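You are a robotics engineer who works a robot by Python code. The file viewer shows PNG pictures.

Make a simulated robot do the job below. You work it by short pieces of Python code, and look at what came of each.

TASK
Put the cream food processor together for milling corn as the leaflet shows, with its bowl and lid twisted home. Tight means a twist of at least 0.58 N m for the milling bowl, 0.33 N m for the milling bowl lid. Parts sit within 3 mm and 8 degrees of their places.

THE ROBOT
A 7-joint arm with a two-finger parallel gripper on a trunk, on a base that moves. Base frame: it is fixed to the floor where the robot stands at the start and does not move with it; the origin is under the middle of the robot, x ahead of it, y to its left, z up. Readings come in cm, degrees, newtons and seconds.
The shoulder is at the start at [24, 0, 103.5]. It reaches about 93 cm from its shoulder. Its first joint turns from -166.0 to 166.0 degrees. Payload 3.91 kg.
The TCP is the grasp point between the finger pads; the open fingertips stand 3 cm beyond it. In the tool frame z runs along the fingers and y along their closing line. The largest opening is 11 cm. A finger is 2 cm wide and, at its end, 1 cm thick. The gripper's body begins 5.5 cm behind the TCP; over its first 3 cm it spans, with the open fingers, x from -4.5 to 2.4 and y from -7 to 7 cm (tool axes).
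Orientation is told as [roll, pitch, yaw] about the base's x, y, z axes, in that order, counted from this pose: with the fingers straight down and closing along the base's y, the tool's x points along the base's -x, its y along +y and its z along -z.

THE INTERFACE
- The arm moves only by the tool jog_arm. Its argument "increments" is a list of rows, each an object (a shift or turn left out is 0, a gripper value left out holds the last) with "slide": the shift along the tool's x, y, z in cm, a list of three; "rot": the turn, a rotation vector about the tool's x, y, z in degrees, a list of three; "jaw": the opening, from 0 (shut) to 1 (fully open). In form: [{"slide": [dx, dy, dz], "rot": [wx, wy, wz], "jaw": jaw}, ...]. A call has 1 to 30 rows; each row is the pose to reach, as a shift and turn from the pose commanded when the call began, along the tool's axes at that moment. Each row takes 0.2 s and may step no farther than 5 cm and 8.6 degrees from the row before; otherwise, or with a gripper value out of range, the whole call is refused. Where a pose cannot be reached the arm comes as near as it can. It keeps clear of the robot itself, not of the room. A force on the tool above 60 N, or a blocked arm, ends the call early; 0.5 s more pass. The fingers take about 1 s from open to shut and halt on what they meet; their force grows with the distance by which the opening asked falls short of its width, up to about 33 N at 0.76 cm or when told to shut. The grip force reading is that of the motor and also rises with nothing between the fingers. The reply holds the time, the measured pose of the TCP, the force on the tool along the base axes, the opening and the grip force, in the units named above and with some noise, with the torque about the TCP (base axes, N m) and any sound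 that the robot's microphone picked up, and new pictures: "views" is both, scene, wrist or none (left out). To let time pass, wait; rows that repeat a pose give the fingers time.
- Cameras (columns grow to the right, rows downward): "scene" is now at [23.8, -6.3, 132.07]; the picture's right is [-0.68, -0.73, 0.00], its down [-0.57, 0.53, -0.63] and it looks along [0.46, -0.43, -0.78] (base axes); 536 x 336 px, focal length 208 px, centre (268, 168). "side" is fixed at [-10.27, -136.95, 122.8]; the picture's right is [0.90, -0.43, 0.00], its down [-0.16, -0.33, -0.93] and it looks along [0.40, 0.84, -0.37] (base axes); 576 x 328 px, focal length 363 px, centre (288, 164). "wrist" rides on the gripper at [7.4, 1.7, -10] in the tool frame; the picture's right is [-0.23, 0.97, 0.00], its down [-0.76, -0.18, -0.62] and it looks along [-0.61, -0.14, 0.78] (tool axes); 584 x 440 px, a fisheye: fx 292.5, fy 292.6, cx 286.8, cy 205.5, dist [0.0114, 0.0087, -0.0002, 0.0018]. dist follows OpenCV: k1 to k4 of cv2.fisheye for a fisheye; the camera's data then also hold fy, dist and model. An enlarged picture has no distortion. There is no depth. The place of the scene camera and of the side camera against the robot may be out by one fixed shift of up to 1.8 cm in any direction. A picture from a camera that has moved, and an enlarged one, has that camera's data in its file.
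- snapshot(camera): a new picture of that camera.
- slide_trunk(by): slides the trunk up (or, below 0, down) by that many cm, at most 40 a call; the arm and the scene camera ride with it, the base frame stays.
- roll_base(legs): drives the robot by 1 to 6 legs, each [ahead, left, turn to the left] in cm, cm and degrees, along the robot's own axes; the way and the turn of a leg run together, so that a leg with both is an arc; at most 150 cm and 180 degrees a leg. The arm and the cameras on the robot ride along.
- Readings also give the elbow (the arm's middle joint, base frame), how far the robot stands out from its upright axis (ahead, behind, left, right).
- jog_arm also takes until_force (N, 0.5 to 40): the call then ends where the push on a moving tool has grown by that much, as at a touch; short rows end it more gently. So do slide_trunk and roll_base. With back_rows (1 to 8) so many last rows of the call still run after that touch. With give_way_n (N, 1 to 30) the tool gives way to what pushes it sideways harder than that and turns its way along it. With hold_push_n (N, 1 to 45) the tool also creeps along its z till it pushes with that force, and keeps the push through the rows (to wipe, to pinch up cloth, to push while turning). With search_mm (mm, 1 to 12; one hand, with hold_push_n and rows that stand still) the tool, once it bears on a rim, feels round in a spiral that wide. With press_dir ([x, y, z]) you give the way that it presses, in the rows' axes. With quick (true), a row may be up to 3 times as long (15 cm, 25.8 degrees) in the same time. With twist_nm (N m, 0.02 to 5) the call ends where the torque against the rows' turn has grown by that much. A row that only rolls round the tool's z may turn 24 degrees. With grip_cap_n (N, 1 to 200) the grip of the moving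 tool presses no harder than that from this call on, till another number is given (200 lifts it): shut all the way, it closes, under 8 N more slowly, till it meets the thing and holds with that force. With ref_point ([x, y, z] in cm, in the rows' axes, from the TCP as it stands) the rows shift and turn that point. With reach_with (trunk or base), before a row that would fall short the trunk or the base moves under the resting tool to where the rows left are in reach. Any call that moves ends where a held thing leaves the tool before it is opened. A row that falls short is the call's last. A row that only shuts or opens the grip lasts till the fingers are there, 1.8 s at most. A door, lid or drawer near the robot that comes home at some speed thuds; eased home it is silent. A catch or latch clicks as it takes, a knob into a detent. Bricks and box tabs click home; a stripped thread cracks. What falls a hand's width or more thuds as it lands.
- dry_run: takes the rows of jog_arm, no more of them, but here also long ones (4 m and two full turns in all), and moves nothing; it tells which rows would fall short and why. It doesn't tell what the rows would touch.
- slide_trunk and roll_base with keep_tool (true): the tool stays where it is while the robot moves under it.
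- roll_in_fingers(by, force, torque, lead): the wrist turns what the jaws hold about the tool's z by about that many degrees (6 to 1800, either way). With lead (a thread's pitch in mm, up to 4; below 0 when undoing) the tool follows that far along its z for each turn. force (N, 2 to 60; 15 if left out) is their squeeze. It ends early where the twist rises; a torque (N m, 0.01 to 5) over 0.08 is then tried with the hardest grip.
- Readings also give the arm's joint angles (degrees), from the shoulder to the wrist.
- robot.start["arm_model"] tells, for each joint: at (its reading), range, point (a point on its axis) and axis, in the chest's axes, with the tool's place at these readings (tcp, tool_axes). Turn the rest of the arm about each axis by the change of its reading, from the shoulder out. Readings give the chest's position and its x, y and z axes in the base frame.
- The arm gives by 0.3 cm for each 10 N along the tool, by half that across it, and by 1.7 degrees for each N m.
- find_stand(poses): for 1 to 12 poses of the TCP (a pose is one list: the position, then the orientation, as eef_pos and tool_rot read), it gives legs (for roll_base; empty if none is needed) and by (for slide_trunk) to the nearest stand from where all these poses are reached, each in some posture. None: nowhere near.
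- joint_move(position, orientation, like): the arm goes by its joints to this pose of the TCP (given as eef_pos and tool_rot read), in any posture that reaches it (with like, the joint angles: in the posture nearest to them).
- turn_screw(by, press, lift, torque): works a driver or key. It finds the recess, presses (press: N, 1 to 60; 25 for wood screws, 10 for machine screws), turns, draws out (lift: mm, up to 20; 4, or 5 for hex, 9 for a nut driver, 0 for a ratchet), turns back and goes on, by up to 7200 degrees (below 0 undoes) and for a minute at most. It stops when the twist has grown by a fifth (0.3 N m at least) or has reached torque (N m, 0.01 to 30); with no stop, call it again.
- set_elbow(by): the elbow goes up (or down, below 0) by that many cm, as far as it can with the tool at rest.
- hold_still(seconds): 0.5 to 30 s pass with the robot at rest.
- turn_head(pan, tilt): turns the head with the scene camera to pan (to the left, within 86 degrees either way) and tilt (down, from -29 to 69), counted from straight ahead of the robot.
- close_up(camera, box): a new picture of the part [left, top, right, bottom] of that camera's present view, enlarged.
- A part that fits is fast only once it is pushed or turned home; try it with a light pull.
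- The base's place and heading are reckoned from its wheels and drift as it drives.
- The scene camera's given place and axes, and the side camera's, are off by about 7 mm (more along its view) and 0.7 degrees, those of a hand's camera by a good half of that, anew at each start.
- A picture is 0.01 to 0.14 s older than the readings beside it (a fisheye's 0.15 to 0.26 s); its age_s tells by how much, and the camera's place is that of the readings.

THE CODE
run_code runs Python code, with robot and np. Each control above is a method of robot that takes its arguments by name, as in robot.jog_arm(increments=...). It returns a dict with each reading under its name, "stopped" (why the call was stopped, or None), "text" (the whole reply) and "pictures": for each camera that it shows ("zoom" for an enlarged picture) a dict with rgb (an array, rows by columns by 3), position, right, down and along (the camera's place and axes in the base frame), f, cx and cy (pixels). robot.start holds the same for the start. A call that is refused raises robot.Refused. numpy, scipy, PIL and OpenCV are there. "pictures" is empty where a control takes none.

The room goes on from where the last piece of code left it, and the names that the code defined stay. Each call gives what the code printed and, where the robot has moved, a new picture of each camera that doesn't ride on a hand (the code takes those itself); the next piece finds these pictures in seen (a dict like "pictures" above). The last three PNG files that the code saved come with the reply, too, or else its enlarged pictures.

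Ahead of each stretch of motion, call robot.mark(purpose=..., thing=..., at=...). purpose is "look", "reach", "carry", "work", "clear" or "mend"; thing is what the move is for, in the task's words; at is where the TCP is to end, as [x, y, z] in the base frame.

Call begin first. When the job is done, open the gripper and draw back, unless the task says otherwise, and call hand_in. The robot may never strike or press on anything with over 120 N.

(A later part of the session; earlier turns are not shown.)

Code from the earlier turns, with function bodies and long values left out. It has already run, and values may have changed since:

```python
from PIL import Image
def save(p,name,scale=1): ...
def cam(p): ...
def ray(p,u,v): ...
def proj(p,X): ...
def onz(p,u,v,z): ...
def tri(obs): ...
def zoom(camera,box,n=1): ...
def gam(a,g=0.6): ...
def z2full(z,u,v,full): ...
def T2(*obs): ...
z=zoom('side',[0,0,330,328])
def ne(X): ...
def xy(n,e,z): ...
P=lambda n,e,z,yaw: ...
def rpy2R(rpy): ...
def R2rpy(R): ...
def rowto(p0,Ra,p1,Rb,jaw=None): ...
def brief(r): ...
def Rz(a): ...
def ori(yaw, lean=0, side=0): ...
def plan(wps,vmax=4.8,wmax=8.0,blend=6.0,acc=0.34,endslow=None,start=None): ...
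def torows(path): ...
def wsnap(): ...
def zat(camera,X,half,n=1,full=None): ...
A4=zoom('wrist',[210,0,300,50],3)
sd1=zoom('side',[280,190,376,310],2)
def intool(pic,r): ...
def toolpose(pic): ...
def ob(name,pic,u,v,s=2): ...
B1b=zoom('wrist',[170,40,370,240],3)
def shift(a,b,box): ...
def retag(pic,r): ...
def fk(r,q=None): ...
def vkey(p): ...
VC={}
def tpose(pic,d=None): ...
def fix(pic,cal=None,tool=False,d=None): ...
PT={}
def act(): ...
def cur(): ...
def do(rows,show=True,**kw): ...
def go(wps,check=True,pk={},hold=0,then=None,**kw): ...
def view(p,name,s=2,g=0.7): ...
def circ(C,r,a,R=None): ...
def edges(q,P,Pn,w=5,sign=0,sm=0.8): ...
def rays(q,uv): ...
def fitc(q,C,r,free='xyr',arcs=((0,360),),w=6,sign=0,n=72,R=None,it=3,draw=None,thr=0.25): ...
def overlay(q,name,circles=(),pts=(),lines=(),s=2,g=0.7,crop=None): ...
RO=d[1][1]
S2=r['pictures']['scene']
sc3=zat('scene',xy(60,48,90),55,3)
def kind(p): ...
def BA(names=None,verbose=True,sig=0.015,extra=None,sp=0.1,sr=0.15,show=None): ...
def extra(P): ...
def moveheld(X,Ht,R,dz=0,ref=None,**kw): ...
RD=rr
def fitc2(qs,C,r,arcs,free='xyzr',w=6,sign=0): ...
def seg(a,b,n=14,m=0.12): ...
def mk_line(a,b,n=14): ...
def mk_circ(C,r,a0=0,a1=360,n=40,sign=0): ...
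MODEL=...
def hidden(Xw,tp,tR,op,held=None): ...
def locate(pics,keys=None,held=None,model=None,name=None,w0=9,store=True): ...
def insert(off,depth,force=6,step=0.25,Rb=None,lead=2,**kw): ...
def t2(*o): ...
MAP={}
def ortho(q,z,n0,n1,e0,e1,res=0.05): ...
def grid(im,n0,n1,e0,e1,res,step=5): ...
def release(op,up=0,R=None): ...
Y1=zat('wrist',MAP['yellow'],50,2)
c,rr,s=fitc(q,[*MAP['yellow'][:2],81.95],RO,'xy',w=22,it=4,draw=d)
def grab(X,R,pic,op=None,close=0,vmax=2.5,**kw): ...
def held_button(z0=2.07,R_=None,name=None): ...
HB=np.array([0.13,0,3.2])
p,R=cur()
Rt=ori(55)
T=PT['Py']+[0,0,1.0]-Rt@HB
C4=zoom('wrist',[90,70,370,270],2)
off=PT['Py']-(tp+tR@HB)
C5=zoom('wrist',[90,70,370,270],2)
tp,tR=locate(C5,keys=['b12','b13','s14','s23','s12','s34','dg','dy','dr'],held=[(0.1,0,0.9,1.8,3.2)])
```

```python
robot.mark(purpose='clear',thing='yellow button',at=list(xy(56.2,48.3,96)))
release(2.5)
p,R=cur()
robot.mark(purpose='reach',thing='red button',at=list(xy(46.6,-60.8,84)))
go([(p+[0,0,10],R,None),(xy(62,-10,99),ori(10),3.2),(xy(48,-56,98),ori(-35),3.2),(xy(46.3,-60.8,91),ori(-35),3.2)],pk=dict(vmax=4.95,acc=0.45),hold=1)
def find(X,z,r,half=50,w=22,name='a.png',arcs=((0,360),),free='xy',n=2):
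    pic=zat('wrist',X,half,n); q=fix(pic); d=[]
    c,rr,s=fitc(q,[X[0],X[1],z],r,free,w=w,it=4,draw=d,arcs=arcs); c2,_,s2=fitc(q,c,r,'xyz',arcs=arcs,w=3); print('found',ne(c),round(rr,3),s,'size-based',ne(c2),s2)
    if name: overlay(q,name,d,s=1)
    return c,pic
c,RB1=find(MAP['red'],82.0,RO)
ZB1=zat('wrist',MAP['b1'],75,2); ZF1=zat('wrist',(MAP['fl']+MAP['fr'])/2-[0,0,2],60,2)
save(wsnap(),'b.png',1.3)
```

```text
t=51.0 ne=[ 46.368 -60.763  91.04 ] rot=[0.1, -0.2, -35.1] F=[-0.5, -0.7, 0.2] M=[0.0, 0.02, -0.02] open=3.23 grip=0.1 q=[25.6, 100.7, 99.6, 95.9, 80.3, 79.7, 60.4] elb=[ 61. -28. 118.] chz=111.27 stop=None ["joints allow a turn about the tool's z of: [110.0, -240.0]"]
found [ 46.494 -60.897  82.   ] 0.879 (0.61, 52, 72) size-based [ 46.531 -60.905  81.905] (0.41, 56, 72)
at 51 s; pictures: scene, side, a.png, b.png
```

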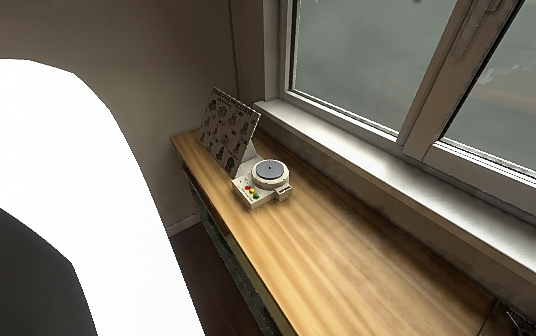

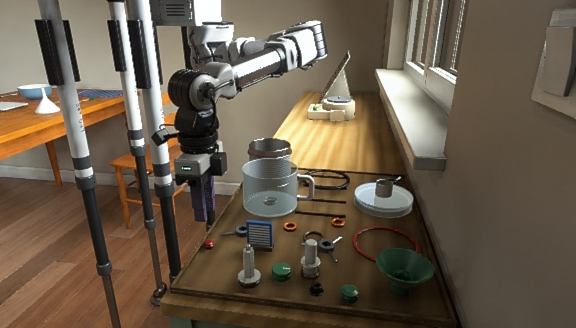

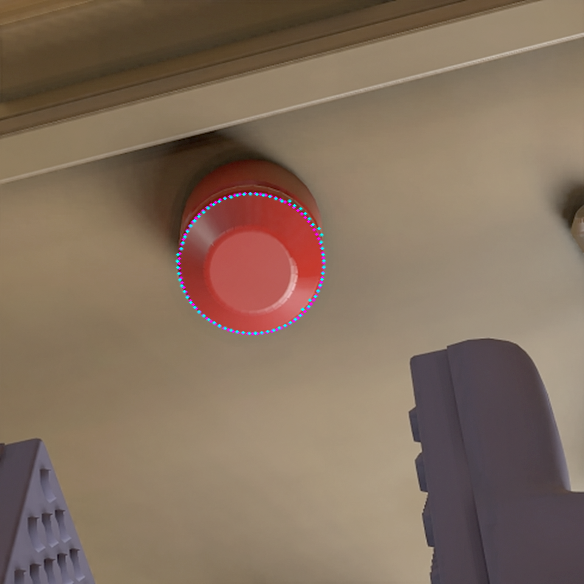

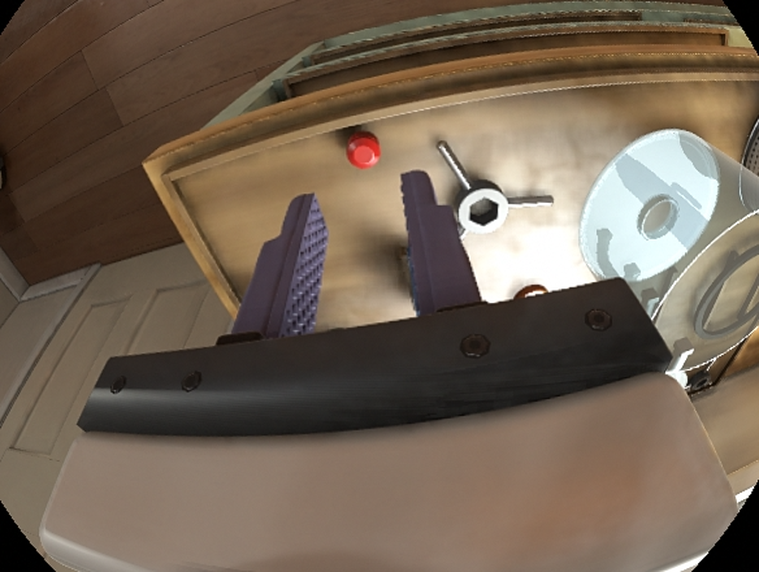

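```python
grab([c[0],c[1],84.05],ori(-35),RB1)
print('z of edge in tool', act()[0][2]-81.97)
hb=held_button(name='a.png')
```

```text
t=53.0 ne=[ 46.511 -60.724  84.11 ] rot=[0.0, -0.2, -35.1] F=[-0.1, 0.0, -0.5] M=[-0.02, 0.0, 0.01] open=1.7 grip=32.9 q=[26.8, 95.4, 105.0, 94.7, 85.8, 74.7, 60.0] elb=[ 61. -29. 114.] chz=111.27 stop=None ["joints allow a turn about the tool's z of: [110.0, -230.0]"]
z of edge in tool 2.0469439747913185
held [0.011 0.018 2.07 ] (1.38, 19, 44) size-based [-0.053 -0.004  2.171] (0.26, 37, 43) bottom [0.011 0.018 3.229] (1.17, 7, 18)
at 53 s; pictures: scene, side, a.png
```

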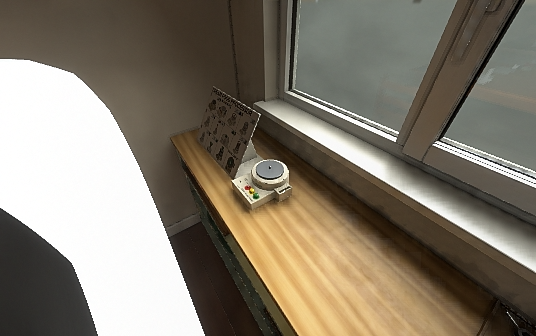

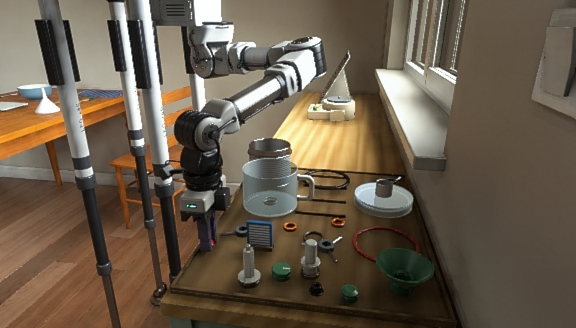

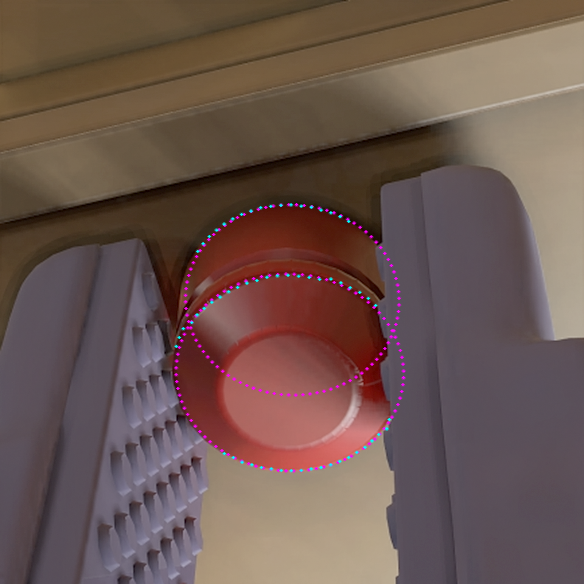

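```python
HB=np.array([0.0,0,3.24])
robot.mark(purpose='carry',thing='red button',at=list(xy(56.1,51,87.5)))
p,R=cur(); Rt=ori(55); T=PT['Pr']+[0,0,1.2]-Rt@HB+xy(-0.1,0,0)
go([(p+[0,0,14],R,None),(xy(60,-10,99),ori(10),None),(T+xy(-0.5,0,8),Rt,None),(T,Rt,None)],pk=dict(vmax=4.95,blend=5,acc=0.5,endslow=0.3),hold=1)
C4=zoom('wrist',[90,40,370,270],2)
tp,tR=locate(C4,keys=['b12','b13','s14','s23','s12','s34','dg','dy','dr'],held=[(0.0,0,0.9,1.8,3.2)],name='a.png'); off=PT['Pr']-(tp+tR@HB); print(ne(tp),R2rpy(tR),'offset',ne(off))
```

```text
t=59.3 ne=[56.07  50.944 89.51 ] rot=[0.2, 0.0, 55.0] F=[-0.4, 0.8, -0.3] M=[-0.05, -0.02, 0.02] open=1.7 grip=33.1 q=[-96.7, 88.4, 89.7, 59.8, 91.7, 89.5, 127.0] elb=[ 29.  26. 110.] chz=111.44 stop=None ["joints allow a turn about the tool's z of: [40.0, -300.0]"]
locate d [ 0.004  0.046 -0.267 -0.822 -0.002 -0.082] med 0.23 inl 98 107 ['b13', 'dg', 'dy', 'dr']
[55.918 50.955 89.289] [-0.232  0.566 54.864] offset [ 0.177  0.053 -1.003]
at 59 s; pictures: scene, side, a.png
```

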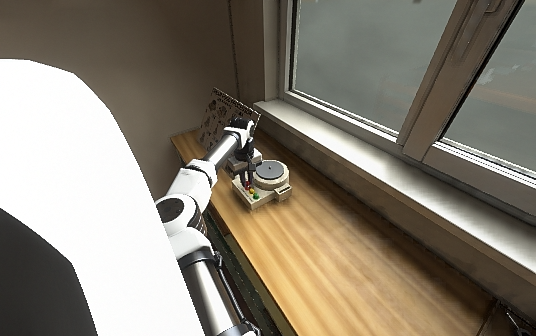

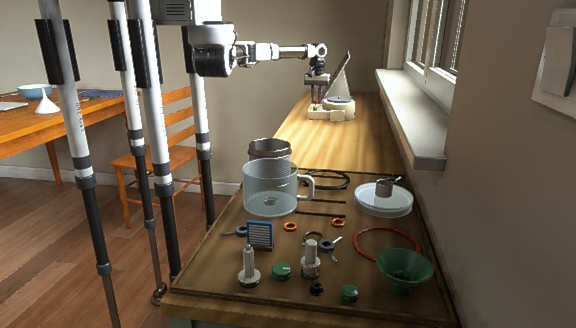

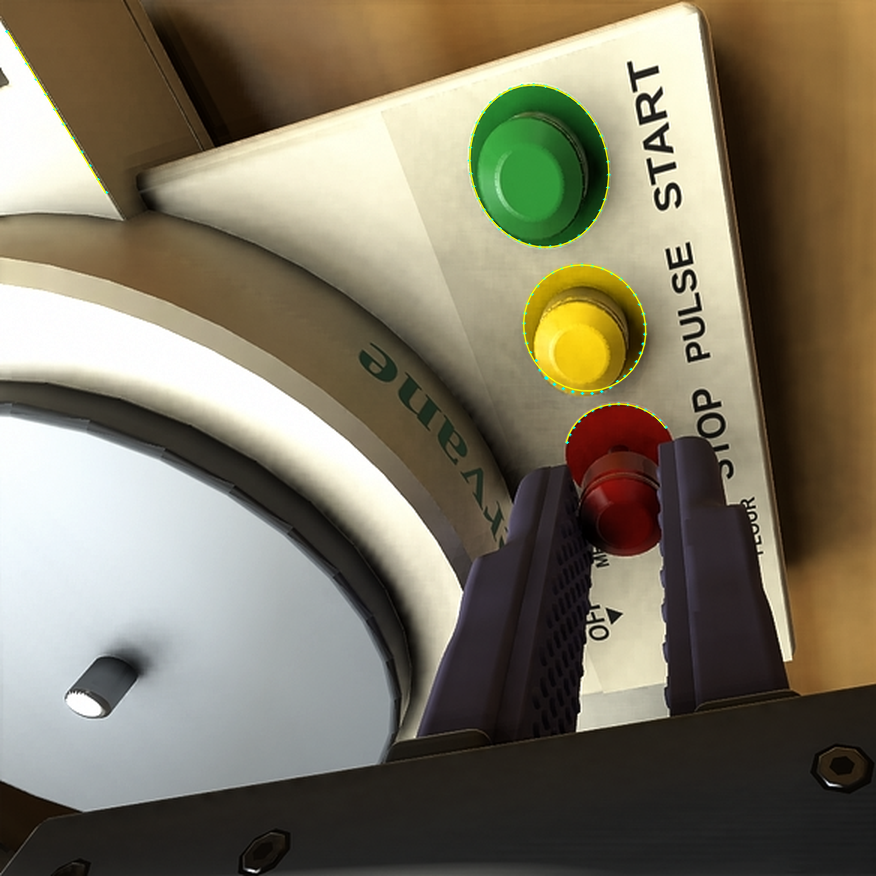

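```python
def addc(name,pic,X,r,arcs=((0,360),),w=5,free='xyr',sign=0):
    q=fix(pic); c,rr,s=fitc(q,X,r,free,arcs=arcs,w=w,sign=sign); u,v=proj(q,c)[0]; ob(name,pic,u,v,1); print(name,ne(c),round(rr,3),s)
    return c
VC.pop(vkey(C4))
C4w=zoom('wrist',[20,20,200,200],2)
addc('Pgd',C4,PT['Pgd'],RD,w=8); addc('Pyd',C4,PT['Pyd'],RD,w=8,arcs=((-215,35),)); addc('Prd',C4,PT['Prd'],RD,w=8,arcs=((-185,-55),),free='xy')
ob('Ps',C4,86,704,1.5); ob('Pb3',C4,124,220,1.5)
overlay(fix(C4w),'a.png',pts=[PT[k] for k in ('Ps1','Ps2','Ps3','Ps4','Pb1','Pb2','Pb3')],s=1.5,g=1.3)
```

```text
Pgd [56.147 45.252 84.278] 1.269 (0.07, 72, 72)
Pyd [56.126 48.221 84.276] 1.287 (0.42, 48, 50)
Prd [56.104 51.1   84.277] 1.253 (0.08, 26, 26)
at 59 s; pictures: a.png
```

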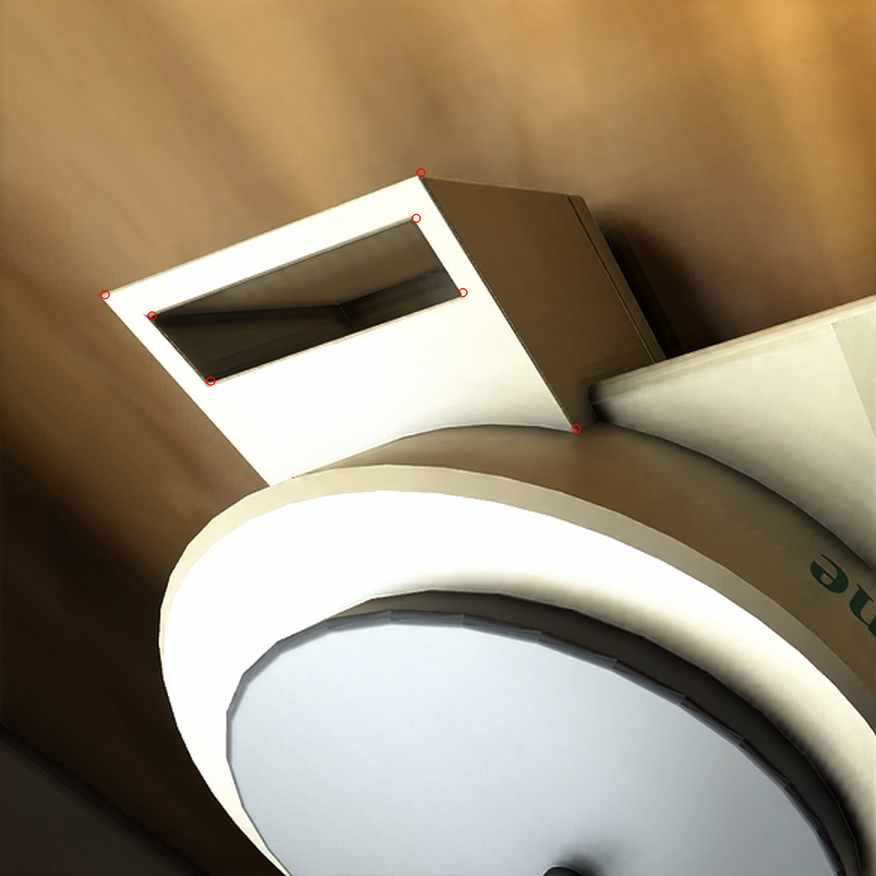

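```python
for n,a in dict(Pb1=(419,176),Pb2=(102,297),Ps1=(414,218),Ps2=(463,295),Ps3=(208,383),Ps4=(149,317),Pb3=(577,431)).items(): ob(n,C4w,*a,1.5)
def extra(P):
    o=[]
    for grp in (['Pb1','Pb2','Pb3','Ps1','Ps2','Ps3','Ps4'],['Pg','Py','Pr','Pd'],['Pgd','Pyd','Prd']):
        z=np.array([P[g][2] for g in grp]); o+=list((z-z.mean())/0.01)
    for a,b in (('Pg','Pgd'),('Py','Pyd'),('Pr','Prd'),('Pb1','Pb4')): o+=list((P[a]-P[b])[:2]/0.01)
    o+=list((P['Pgd']+P['Prd']-2*P['Pyd'])[:2]/0.01)
    return o
BA(extra=extra,show='P')
def mkmodel():
    MODEL.update({'b12':mk_line('Pb1','Pb2',20),'b13':mk_line('Pb1','Pb3'),'s14':mk_line('Ps1','Ps4',20),'s23':mk_line('Ps2','Ps3',20),'s12':mk_line('Ps1','Ps2',6),'s34':mk_line('Ps3','Ps4',6),
       'dg':mk_circ(PT['Pgd'],1.26,-220,40),'dy':mk_circ(PT['Pyd'],1.26,-220,40),'dr':mk_circ(PT['Prd'],1.26,-220,40)})
mkmodel()
tp,tR=tpose(C4); print('BA offset',ne(PT['Pr']-(tp+tR@HB)))
tp,tR=locate([C4,C4w],keys=['b12','b13','s14','s23','s12','s34','dg','dy','dr'],held=[(0.0,0,0.9,1.8,3.2)],store=False); off=PT['Pr']-(tp+tR@HB); print(ne(tp),R2rpy(tR),'offset',ne(off))
Image.fromarray(B1b['rgb'][:8,:8]).save('a.png')
```

```text
cal [-0.375  0.261  0.019 -0.173 -0.159 -0.171  0.966  0.089  2.971] sd [0.052 0.049 0.07  0.162 0.173 0.125 0.015 0.02  0.046] 
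 {'side': array([ 1.822, -0.747, -0.321, -0.165, -0.311, -0.448]), 'scene': array([-0.056, -0.906, -0.912,  0.558, -1.134,  0.221]), 'scene2': array([ 0.779,  0.612, -0.856,  0.671,  0.123,  0.134])} rms 0.5547923827985154
view [ 62. -64. 106.] [ 0.199 -0.018  0.032 -0.002 -0.1   -0.07 ]
view [ 64. -64.  99.] [-0.067  0.012  0.048  0.041  0.073 -0.036]
view [ 64. -64.  99.] [-0.091  0.011 -0.066  0.013  0.018  0.   ]
view [ 54.  36. 107.] [ 0.019  0.028  0.028  0.004  0.052 -0.002]
view [55. 38. 99.] [-0.015 -0.008  0.007  0.04   0.005 -0.002]
view [ 54.  43. 100.] [-0.012 -0.02  -0.039  0.026 -0.006  0.042]
Pg [56.129 45.243 85.046] [0.068 0.066 0.098] [0.01, 0.01, 0.02]
Pgd [56.133 45.243 84.285] [0.067 0.066 0.099] [0.0, 0.05, 0.03, 0.01, 0.01]
Ps [66.518 51.069 89.896] [0.104 0.071 0.098] [0.02, 0.04, 0.04, 0.01]
Pb1 [63.514 40.694 85.081] [0.072 0.07  0.091] [0.02, 0.03, 0.0, 0.02, 0.02]
Pb2 [69.656 40.774 85.081] [0.085 0.08  0.091] [0.02, 0.02, 0.04, 0.01]
Ps1 [63.987 41.103 85.085] [0.074 0.069 0.091] [0.01, 0.02, 0.01, 0.01]
Ps2 [63.99  42.059 85.081] [0.074 0.069 0.091] [0.02, 0.02, 0.01, 0.01]
Ps3 [69.163 42.116 85.082] [0.086 0.077 0.091] [0.01, 0.02, 0.01]
Ps4 [69.198 41.159 85.082] [0.085 0.078 0.091] [0.01, 0.02, 0.0]
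Pb3 [63.509 44.189 85.079] [0.075 0.067 0.091] [0.01, 0.06, 0.03, 0.02, 0.02, 0.02]
Pb4 [63.517 40.695 80.818] [0.073 0.07  0.104] [0.02, 0.02, 0.04, 0.01]
Py [56.118 48.16  85.047] [0.072 0.071 0.098] [0.0, 0.0]
Pr [56.103 51.07  85.047] [0.079 0.078 0.098] [0.01, 0.01]
Pd [55.4   55.503 85.047] [0.105 0.107 0.098] [0.02, 0.02]
Pyd [56.117 48.16  84.288] [0.072 0.07  0.099] [0.03, 0.03, 0.0]
Prd [56.101 51.071 84.283] [0.078 0.077 0.099] [0.02, 0.01, 0.01]
BA offset [ 0.175  0.171 -1.231]
locate d [ 0.    -0.007 -0.083 -0.016 -0.011 -0.026] med 0.23 inl 167 199 ['b13', 'dg', 'dy', 'dr', 'b12', 'b13', 's14', 's23', 's12', 's34']
[55.945 50.909 89.474] [ 0.224 -0.098 54.922] offset [ 0.171  0.155 -1.187]
at 59 s; pictures: a.png
```

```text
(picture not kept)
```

```python
insert(off,2.8,force=15,step=0.25)
C5=zoom('wrist',[90,40,370,270],2)
tp,tR=locate(C5,keys=['b12','b13','s14','s23','s12','s34','dg','dy','dr'],held=[(0.0,0,0.9,1.8,3.2)]); print('bottom rel deck',ne(tp+tR@HB-PT['Prd']))
sd=zoom('side',[285,68,381,122],3); view(sd,'a.png',1.6,1.0)
Z4=zoom('wrist',[210,0,300,50],1)
q=fix(A4); view(A4,'b.png',1.2)
```

```text
t=62.4 ne=[56.165 51.157 87.68 ] rot=[0.3, 0.1, 55.0] F=[-3.4, -1.6, 3.8] M=[-0.07, 0.05, 0.01] open=1.7 grip=32.8 q=[-95.8, 87.0, 90.6, 58.1, 92.3, 88.2, 127.7] elb=[ 30.  26. 110.] chz=111.43 stop=stopped in row 12: the force on the tool changed by as much as was asked; the commanded pose now lies on the row's line, as far along as the tool got ["joints allow a turn about the tool's z of: [40.0, -300.0]", 'heard: snap', "stopped in row 12: the force on the tool changed by as much as was asked; the commanded pose now lies on the row's line, as far along as the tool got"]
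went [ 0.138  0.163 -1.89 ]
locate d [ 0.068  0.051 -0.012 -0.015 -0.013 -0.24 ] med 0.07 inl 85 94 ['b13', 'dg', 'dy', 'dr']
bottom rel deck [0.022 0.01  0.097]
at 62 s; pictures: scene, side, a.png, b.png
```

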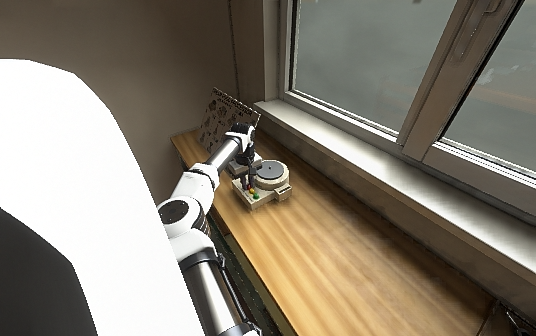

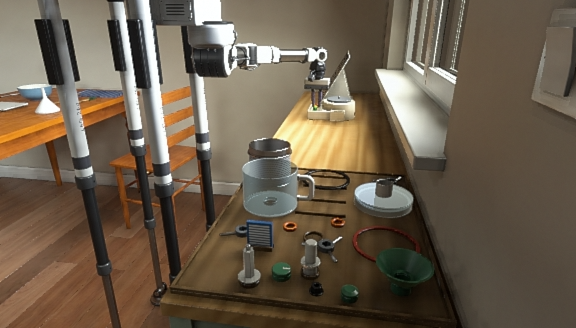

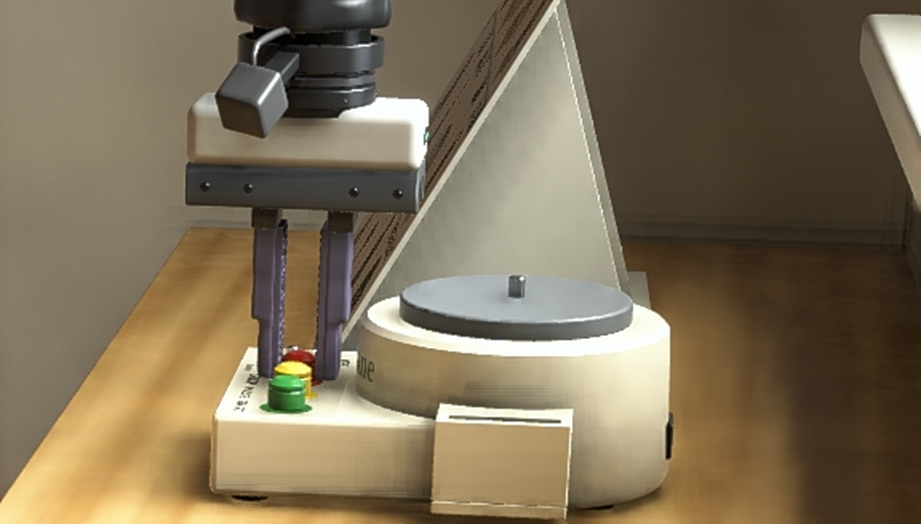

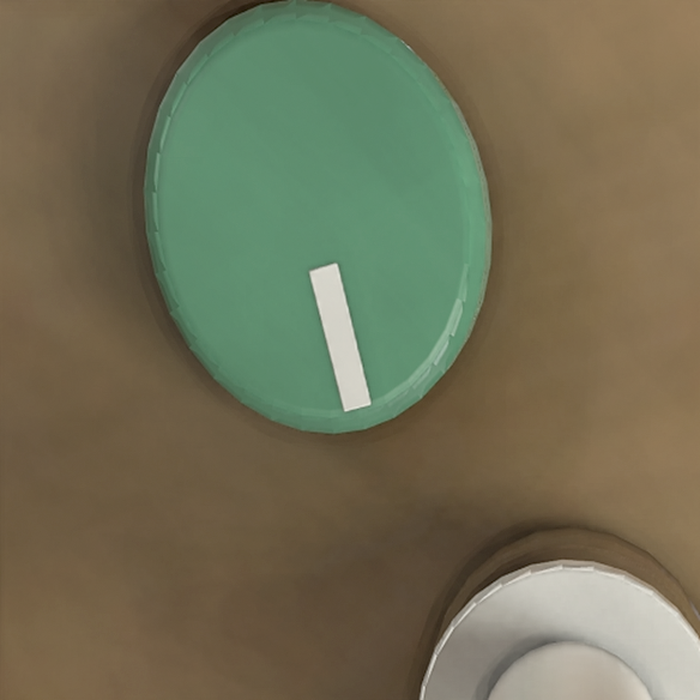

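```python
q=fix(A4); a=onz(q,324/1.2,267/1.2,82.5); b=onz(q,357/1.2,408/1.2,82.5); dv=ne(b-a); print('pointer',np.degrees(np.arctan2(dv[1],dv[0])))
c,rr,s=fitc(q,[*MAP['dial'][:2],82.35],1.7,w=25,it=4); print(ne(c),rr,s); MAP['dial']=c; RDL=rr
a=onz(fix(C4),622/1.5,616/1.5,84.285); b=onz(fix(C4),610/1.5,616/1.5,84.285); print('OFF tip',ne(a),ne(b),'pin',ne(PT['Pd']))
print('leaflet',ne(onz(fix(sc3),350/2.5,483/2.5,80.6)),ne(t2((S2,261,114,1),(z,697,103,2))[0]))
robot.mark(purpose='clear',thing='red button',at=list(xy(56.1,51.1,96)))
release(2.3)
p,R=cur()
robot.mark(purpose='reach',thing='dial',at=list(xy(62.2,-66.7,84)))
go([(p+[0,0,10],R,None),(xy(62,-10,99),ori(100),4.8),(xy(62.3,-63,98),ori(145),4.8),(xy(62.3,-66.7,93),ori(145),4.8)],pk=dict(vmax=4.95,acc=0.5),hold=1)
c,DL1=find(MAP['dial'],82.35,RDL,half=55,w=16)
save(wsnap(),'b.png',1.3)
```

```text
pointer -1.8732405087891253
[ 62.234 -66.666  82.35 ] 1.6933892602034182 (0.34, 49, 67)
OFF tip [57.214 55.716 84.285] [57.535 55.64  84.285] pin [55.4   55.503 85.047]
leaflet [55.576 62.45  80.6  ] [ 69.073  59.984 108.655]
t=70.1 ne=[ 62.545 -66.624  92.65 ] rot=[-0.2, 0.1, 144.8] F=[0.9, 0.8, 0.1] M=[-0.02, -0.01, -0.01] open=4.81 grip=0.0 q=[30.5, 98.8, 101.8, 61.6, 76.8, 84.1, -90.2] elb=[ 59. -31. 116.] chz=111.36 stop=None ["joints allow a turn about the tool's z of: [260.0, -80.0]"]
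found [ 61.938 -66.763  82.35 ] 1.693 (0.26, 55, 72) size-based [ 61.923 -66.759  82.305] (0.23, 59, 72)
at 70 s; pictures: scene, side, a.png, b.png
```

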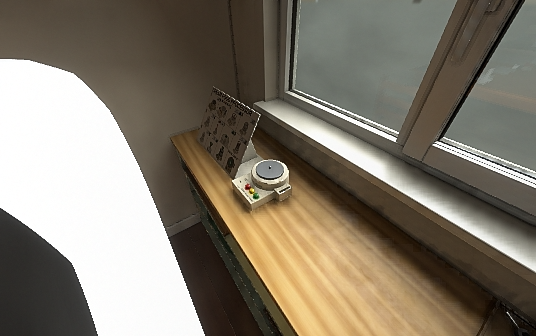

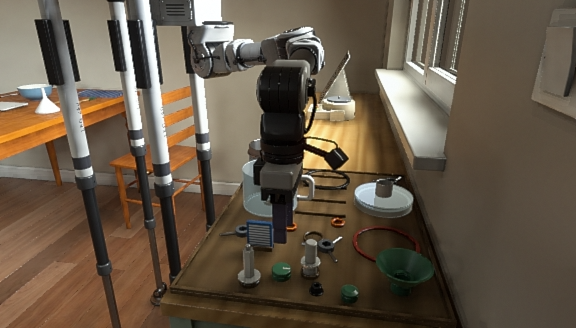

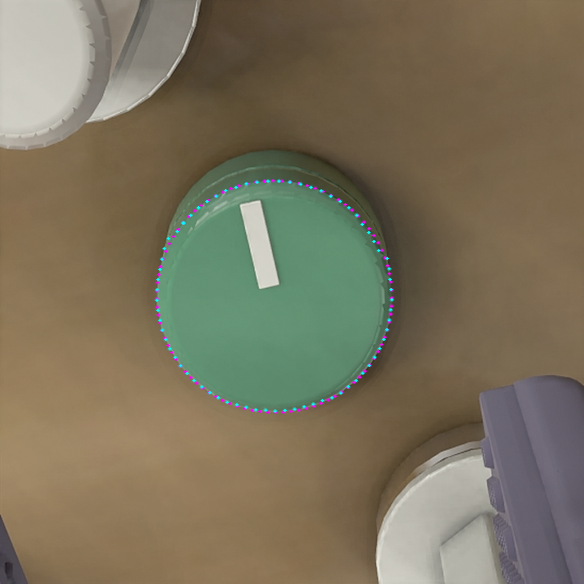

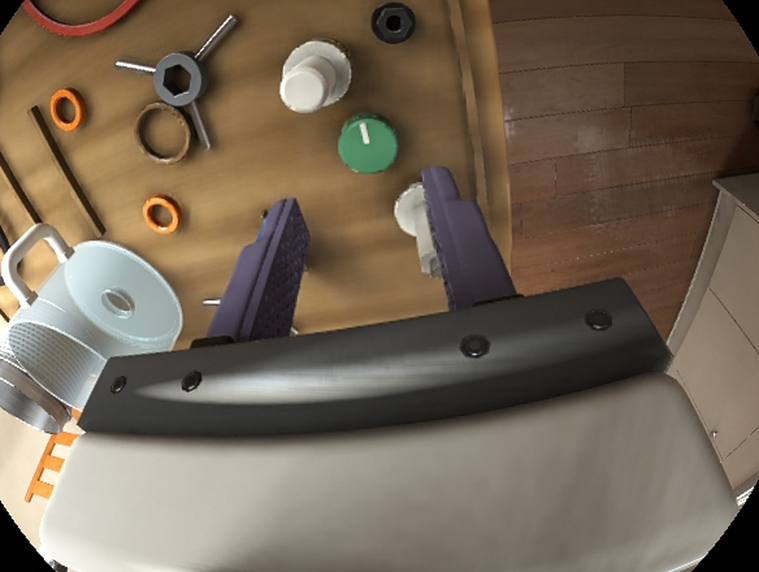

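```python
DLc=zat('wrist',PT['coup'],35,2); DLb=zat('wrist',PT['hub2'],45,2); DLp=zat('wrist',PT['push'],40,2)
addc('dialc',DL1,c,RDL,w=3); addc('dialc',A4,MAP['dial'],RDL,w=3)
ob('dptr',A4,324,267,1.2); ob('dptr',DL1,269,286.5,1); ob('dptr',sd1,331,427,2); ob('dptr2',A4,357,408,1.2); ob('dptr2',DL1,250.5,202.5,1)
overlay(fix(DLc),'a.png',pts=[PT[k] for k in ('coup','c1','c2','c3','c4')],s=1.3,g=0.5)
overlay(fix(DLb),'b.png',pts=[PT[k] for k in ('hub2','h0','h1','h2','h3')],s=1.3)
```

```text
dialc [ 61.939 -66.764  82.35 ] 1.69 (0.23, 59, 72)
dialc [ 62.234 -66.664  82.35 ] 1.695 (0.32, 54, 67)
at 70 s; pictures: a.png, b.png
```

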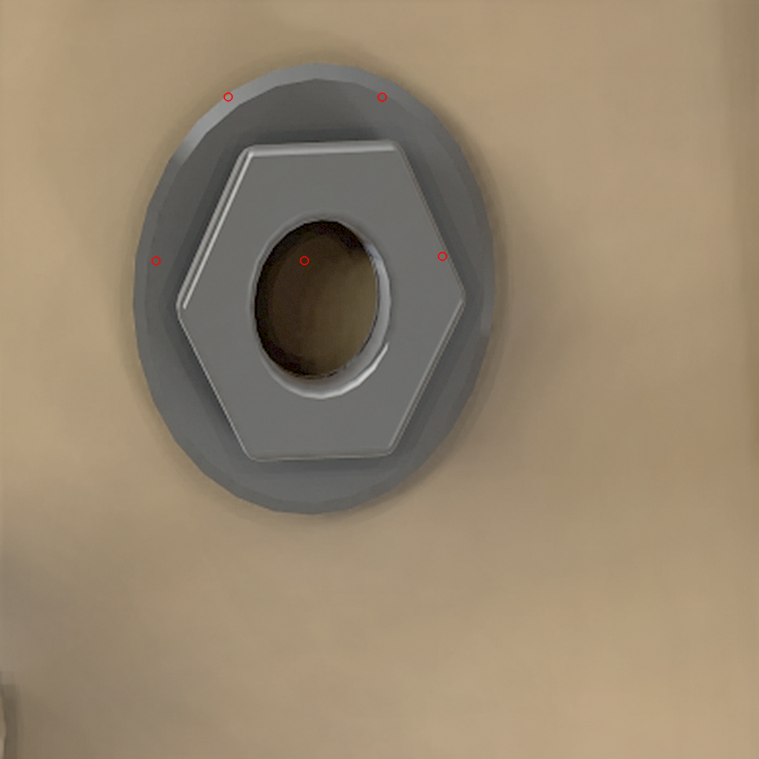

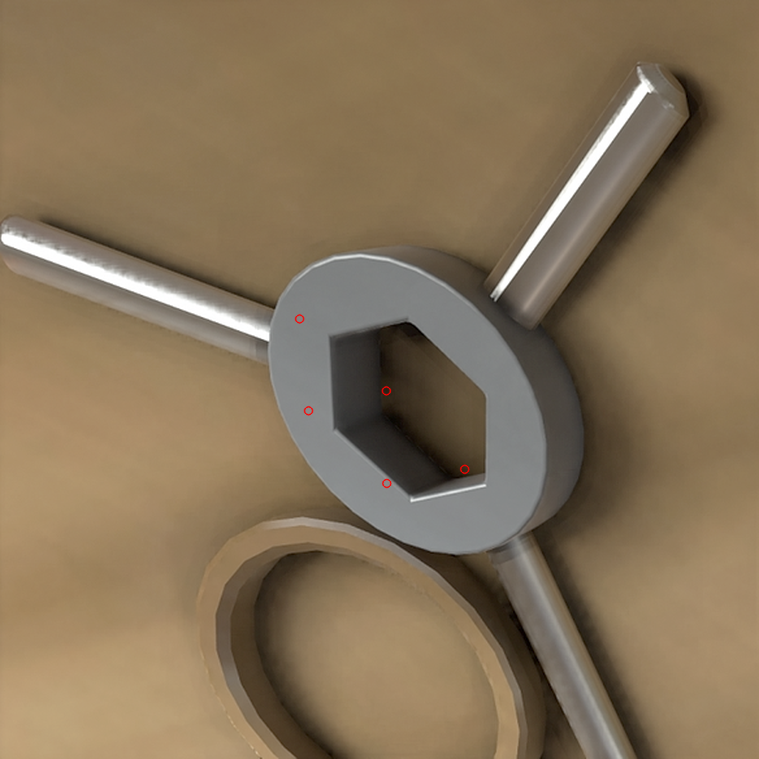

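```python
for n,a in dict(c1=(464,297),c2=(398,142),c3=(247,146),c4=(178,305),coup=(320,306)).items(): ob(n,DLc,*a,1.3)
for n,a in dict(h0=(486,485),h1=(411,501),h2=(333,430),h3=(330,334),hub2=(409,410)).items(): ob(n,DLb,*a,1.3)
BA(extra=extra,show=('d','c','h','gb','Pg','Pd','Ps')); mkmodel()
q=fix(DL1); print(fitc(q,PT['dialc'],RDL,'xyr',w=3)); a=onz(q,269,286.5,82.5); b=onz(q,250.5,202.5,82.5); dv=ne(b-a); print('pointer',np.degrees(np.arctan2(dv[1],dv[0])))
print('tool',ne(tpose(DL1)[0]),ne(act()[0]))
Image.fromarray(B1b['rgb'][:8,:8]).save('a.png')
```

```text
cal [-0.407  0.286 -0.017 -0.089  0.035 -0.157  0.966  0.096  2.977] sd [0.051 0.043 0.067 0.136 0.162 0.12  0.014 0.02  0.044] 
 {'side': array([ 1.83 , -0.699, -0.366, -0.136, -0.326, -0.314]), 'scene': array([ 0.135, -0.808, -0.9  ,  0.567, -0.918,  0.06 ]), 'scene2': array([ 0.76 ,  0.733, -0.779,  0.62 ,  0.218,  0.092])} rms 0.5661893024025538
view [ 62. -64. 106.] [ 0.163 -0.01   0.045  0.013 -0.081 -0.009]
view [ 64. -64.  99.] [-0.123  0.023  0.027  0.028  0.106  0.005]
view [ 64. -64.  99.] [-0.148  0.026 -0.062  0.015  0.023 -0.003]
view [ 70. -68. 103.] [ 0.103 -0.031  0.024  0.016 -0.173 -0.058]
view [ 54.  36. 107.] [ 0.023  0.041  0.032  0.056  0.059 -0.013]
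view [55. 38. 99.] [-0.018 -0.015  0.004  0.082  0.001 -0.02 ]
view [ 54.  43. 100.] [-0.013 -0.028 -0.062  0.065  0.005  0.048]
gbtn [ 71.862 -65.705  82.274] [0.073 0.059 0.108] [0.02, 0.0, 0.01, 0.01]
coup [ 68.511 -69.582  82.26 ] [0.069 0.061 0.107] [0.02, 0.02, 0.03, 0.08, 0.04]
c1 [ 68.341 -70.445  82.169] [0.07  0.063 0.108] [0.02, 0.02, 0.02, 0.02]
c2 [ 69.18  -70.194  82.219] [0.07  0.063 0.107] [0.01, 0.01, 0.01, 0.02]
c3 [ 69.385 -69.291  82.214] [0.069 0.062 0.107] [0.01, 0.01, 0.02, 0.01]
c4 [ 68.72  -68.698  82.202] [0.069 0.06  0.107] [0.01, 0.02, 0.03, 0.01]
h0 [ 68.257 -57.637  82.082] [0.079 0.069 0.124] [0.01, 0.0, 0.01]
h1 [ 68.322 -56.616  82.094] [0.082 0.073 0.125] [0.0, 0.0, 0.01]
h2 [ 69.22  -56.179  82.108] [0.086 0.072 0.126] [0.0, 0.01, 0.01]
h3 [ 70.111 -56.72   82.074] [0.088 0.069 0.126] [0.0, 0.02, 0.02]
cap [ 73.868 -69.979  82.647] [0.074 0.073 0.108] [0.03, 0.01, 0.03]
hub2 [ 69.183 -57.168  82.048] [0.08  0.068 0.112] [0.02, 0.03, 0.04, 0.01, 0.01]
Pg [56.126 45.215 85.072] [0.067 0.066 0.096] [0.01, 0.01, 0.02]
Pgd [56.13  45.216 84.309] [0.066 0.065 0.097] [0.0, 0.05, 0.03, 0.01, 0.01]
Ps [66.527 51.067 89.888] [0.102 0.071 0.097] [0.02, 0.04, 0.04, 0.01]
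Ps1 [63.988 41.079 85.108] [0.072 0.069 0.089] [0.01, 0.02, 0.01, 0.01]
Ps2 [63.99  42.035 85.104] [0.073 0.068 0.089] [0.02, 0.02, 0.01, 0.01]
Ps3 [69.168 42.091 85.105] [0.084 0.077 0.089] [0.01, 0.02, 0.01]
Ps4 [69.205 41.133 85.106] [0.083 0.078 0.089] [0.01, 0.02, 0.0]
Pd [55.398 55.457 85.073] [0.104 0.105 0.096] [0.01, 0.01]
dialc [ 62.139 -66.7    82.466] [0.074 0.059 0.12 ] [0.01, 0.01]
dptr [ 62.437 -66.708  82.613] [0.073 0.059 0.108] [0.02, 0.02, 0.01]
dptr2 [ 63.623 -66.739  82.675] [0.071 0.058 0.117] [0.0, 0.0]
(array([ 12.631, -90.283,  82.466]), np.float64(1.6820359372678346), (0.23, 60, 72))
pointer -1.4464172170113183
tool [ 62.415 -66.663  92.671] [ 62.473 -66.655  92.66 ]
at 70 s; pictures: a.png
```

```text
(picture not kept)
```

```python
grab([*PT['dialc'][:2],84.15],ori(145),DL1)
zt=act()[0][2]-PT['dialc'][2]; print('z edge in tool',zt)
H=zoom('wrist',[215,95,345,215],3); q=fix(H,tool=True); d=[]
c,_,s=fitc(q,[0,0,zt],1.685,'xy',w=14,it=4,arcs=((-55,55),(130,230)),draw=d); print(c,s)
print('size',fitc(q,c,1.685,'xyz',w=3,arcs=((-55,55),(130,230)))); print('bottom',fitc(q,c+[0,0,1.55],1.685,'z',w=8,arcs=((-40,40),),draw=d))
overlay(q,'a.png',d,s=1.3)
```

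```text
t=72.4 ne=[ 62.141 -66.761  84.26 ] rot=[-0.2, 0.1, 145.2] F=[0.6, 0.1, 0.0] M=[0.0, 0.01, -0.01] open=3.28 grip=33.3 q=[31.6, 92.2, 105.5, 60.7, 80.4, 77.9, -91.0] elb=[ 59. -31. 112.] chz=111.36 stop=None ["joints allow a turn about the tool's z of: [260.0, -80.0]"]
z edge in tool 1.790612103780731
[-0.009  0.016  1.791] (0.78, 23, 42)
size (array([-0.108,  0.002,  1.997]), np.float64(1.685), (0.22, 32, 41))
bottom (array([-0.009,  0.016,  3.222]), np.float64(1.685), (0.57, 12, 16))
at 72 s; pictures: scene, side, a.png
```

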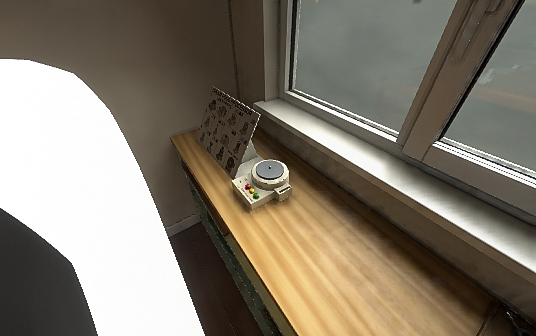

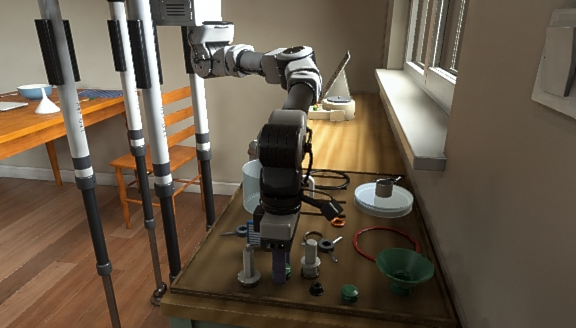

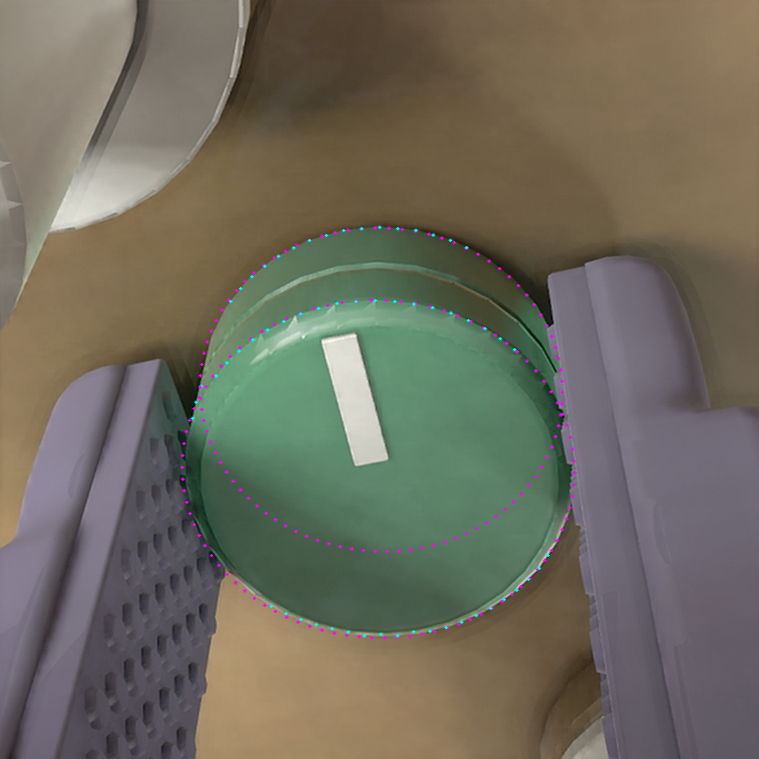

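```python
a=onz(q,371/1.3,463/1.3,1.65); b=onz(q,338/1.3,336/1.3,1.65); dv=b-a; pa_=np.degrees(np.arctan2(dv[1],dv[0])); print('pointer in tool',pa_,a,b)
HB=np.array([-0.06,0,3.33])
yaw=145.4+pa_
robot.mark(purpose='carry',thing='dial',at=list(xy(55.4,55.5,87.6)))
p,R=cur(); Rt=ori(yaw); T=PT['Pd']+[0,0,1.4]-Rt@HB
go([(p+[0,0,13.5],R,None),(xy(62,-10,99),ori(145.5),None),(T+xy(0,0,7),Rt,None),(T,Rt,None)],pk=dict(vmax=4.95,blend=5,acc=0.6,endslow=0.35),hold=1)
C6=zoom('wrist',[90,40,370,270],2); C6w=zoom('wrist',[20,60,220,260],2)
save(wsnap(),'b.png',1.3)
MODEL.update({'dg':mk_circ(PT['Pgd'],1.26),'dy':mk_circ(PT['Pyd'],1.26),'dr':mk_circ(PT['Prd'],1.26)})
tp,tR=locate([C6,C6w],keys=['dg','dy','dr'],held=[(0.0,0,1.7,1.6,3.3)],name='a.png',store=False); off=PT['Pd']-(tp+tR@HB); print(ne(tp),R2rpy(tR),'offset',ne(off))
```

```text
pointer in tool 1.3727832816214836 [0.268 0.021 1.65 ] [1.464 0.05  1.65 ]
rows 31
t=76.1 ne=[61.19  -2.274 98.79 ] rot=[0.1, 0.2, 145.7] F=[-0.1, -0.9, -0.4] M=[0.01, 0.0, 0.01] open=3.28 grip=32.6 q=[-84.3, 101.1, 79.9, 137.4, 75.1, 88.3, -54.4] elb=[ 37.  25. 119.] chz=111.83 stop=None ["joints allow a turn about the tool's z of: [230.0, -90.0]"]
t=79.3 ne=[55.484 55.355 89.62 ] rot=[0.1, 0.0, 146.6] F=[-0.1, -0.4, -0.4] M=[0.03, 0.03, 0.0] open=3.28 grip=33.0 q=[-88.9, 89.4, 90.8, 40.4, 89.7, 89.1, 47.0] elb=[ 34.  26. 111.] chz=111.29 stop=None ["joints allow a turn about the tool's z of: [120.0, -220.0]"]
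locate d [-0.118  0.171  0.57  -0.    -0.002 -0.003] med 0.23 inl 31 40 ['dr']
[55.323 55.52  90.381] [  0.095  -0.103 146.621] offset [ 0.14  -0.056 -1.978]
at 79 s; pictures: scene, side, b.png, a.png
```

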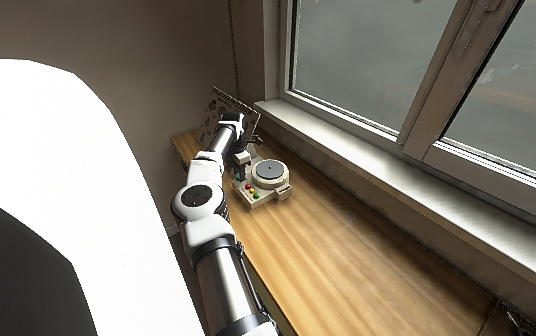

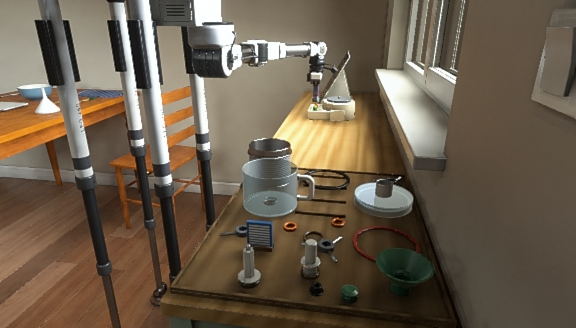

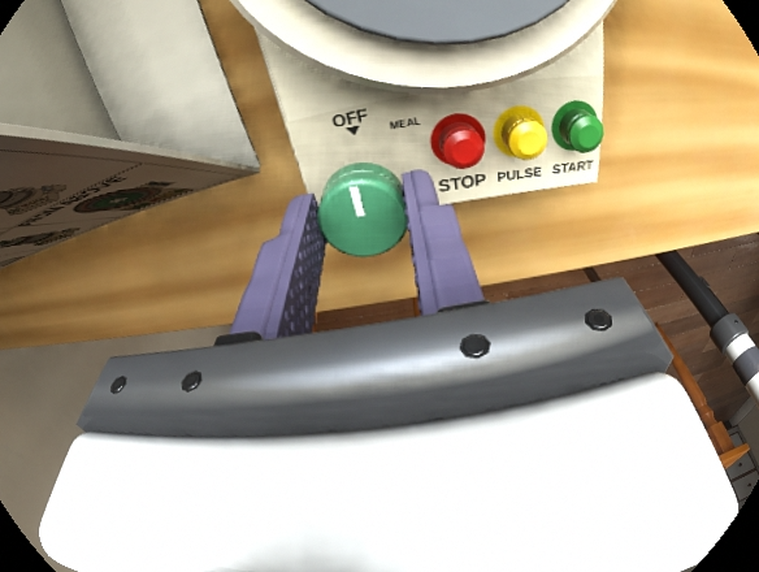

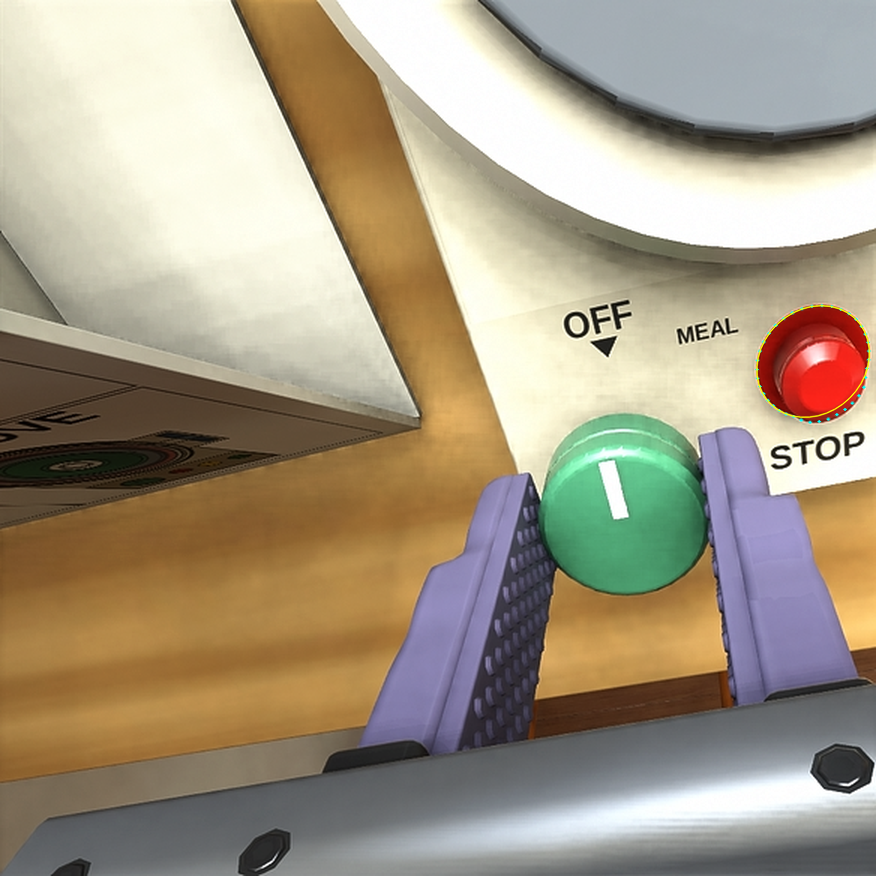

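```python
C6r=zoom('wrist',[310,50,480,160],3); C6o=zoom('wrist',[235,65,335,125],3)
addc('Pgd',C6r,PT['Pgd'],1.25,w=12,arcs=((-110,130),)); addc('Pyd',C6r,PT['Pyd'],1.25,w=12,arcs=((-120,120),)); addc('Prd',C6r,PT['Prd'],1.25,w=12,arcs=((-130,100),))
overlay(fix(C6r),'a.png',[(PT[k],1.25) for k in ('Pgd','Pyd','Prd')],s=1.5,g=1.2)
view(C6o,'b.png',1.2,1.2)
sd=zoom('side',[295,85,345,125],3); view(sd,'c.png',1.6,1.0); sc=zat('scene',PT['Pd'],45,3)
```

```text
Pgd [56.01  45.21  84.309] 1.326 (1.39, 17, 48)
Pyd [56.31  48.085 84.311] 1.095 (1.2, 21, 47)
Prd [56.242 51.022 84.306] 1.119 (1.66, 19, 45)
at 79 s; pictures: a.png, b.png, c.png
```

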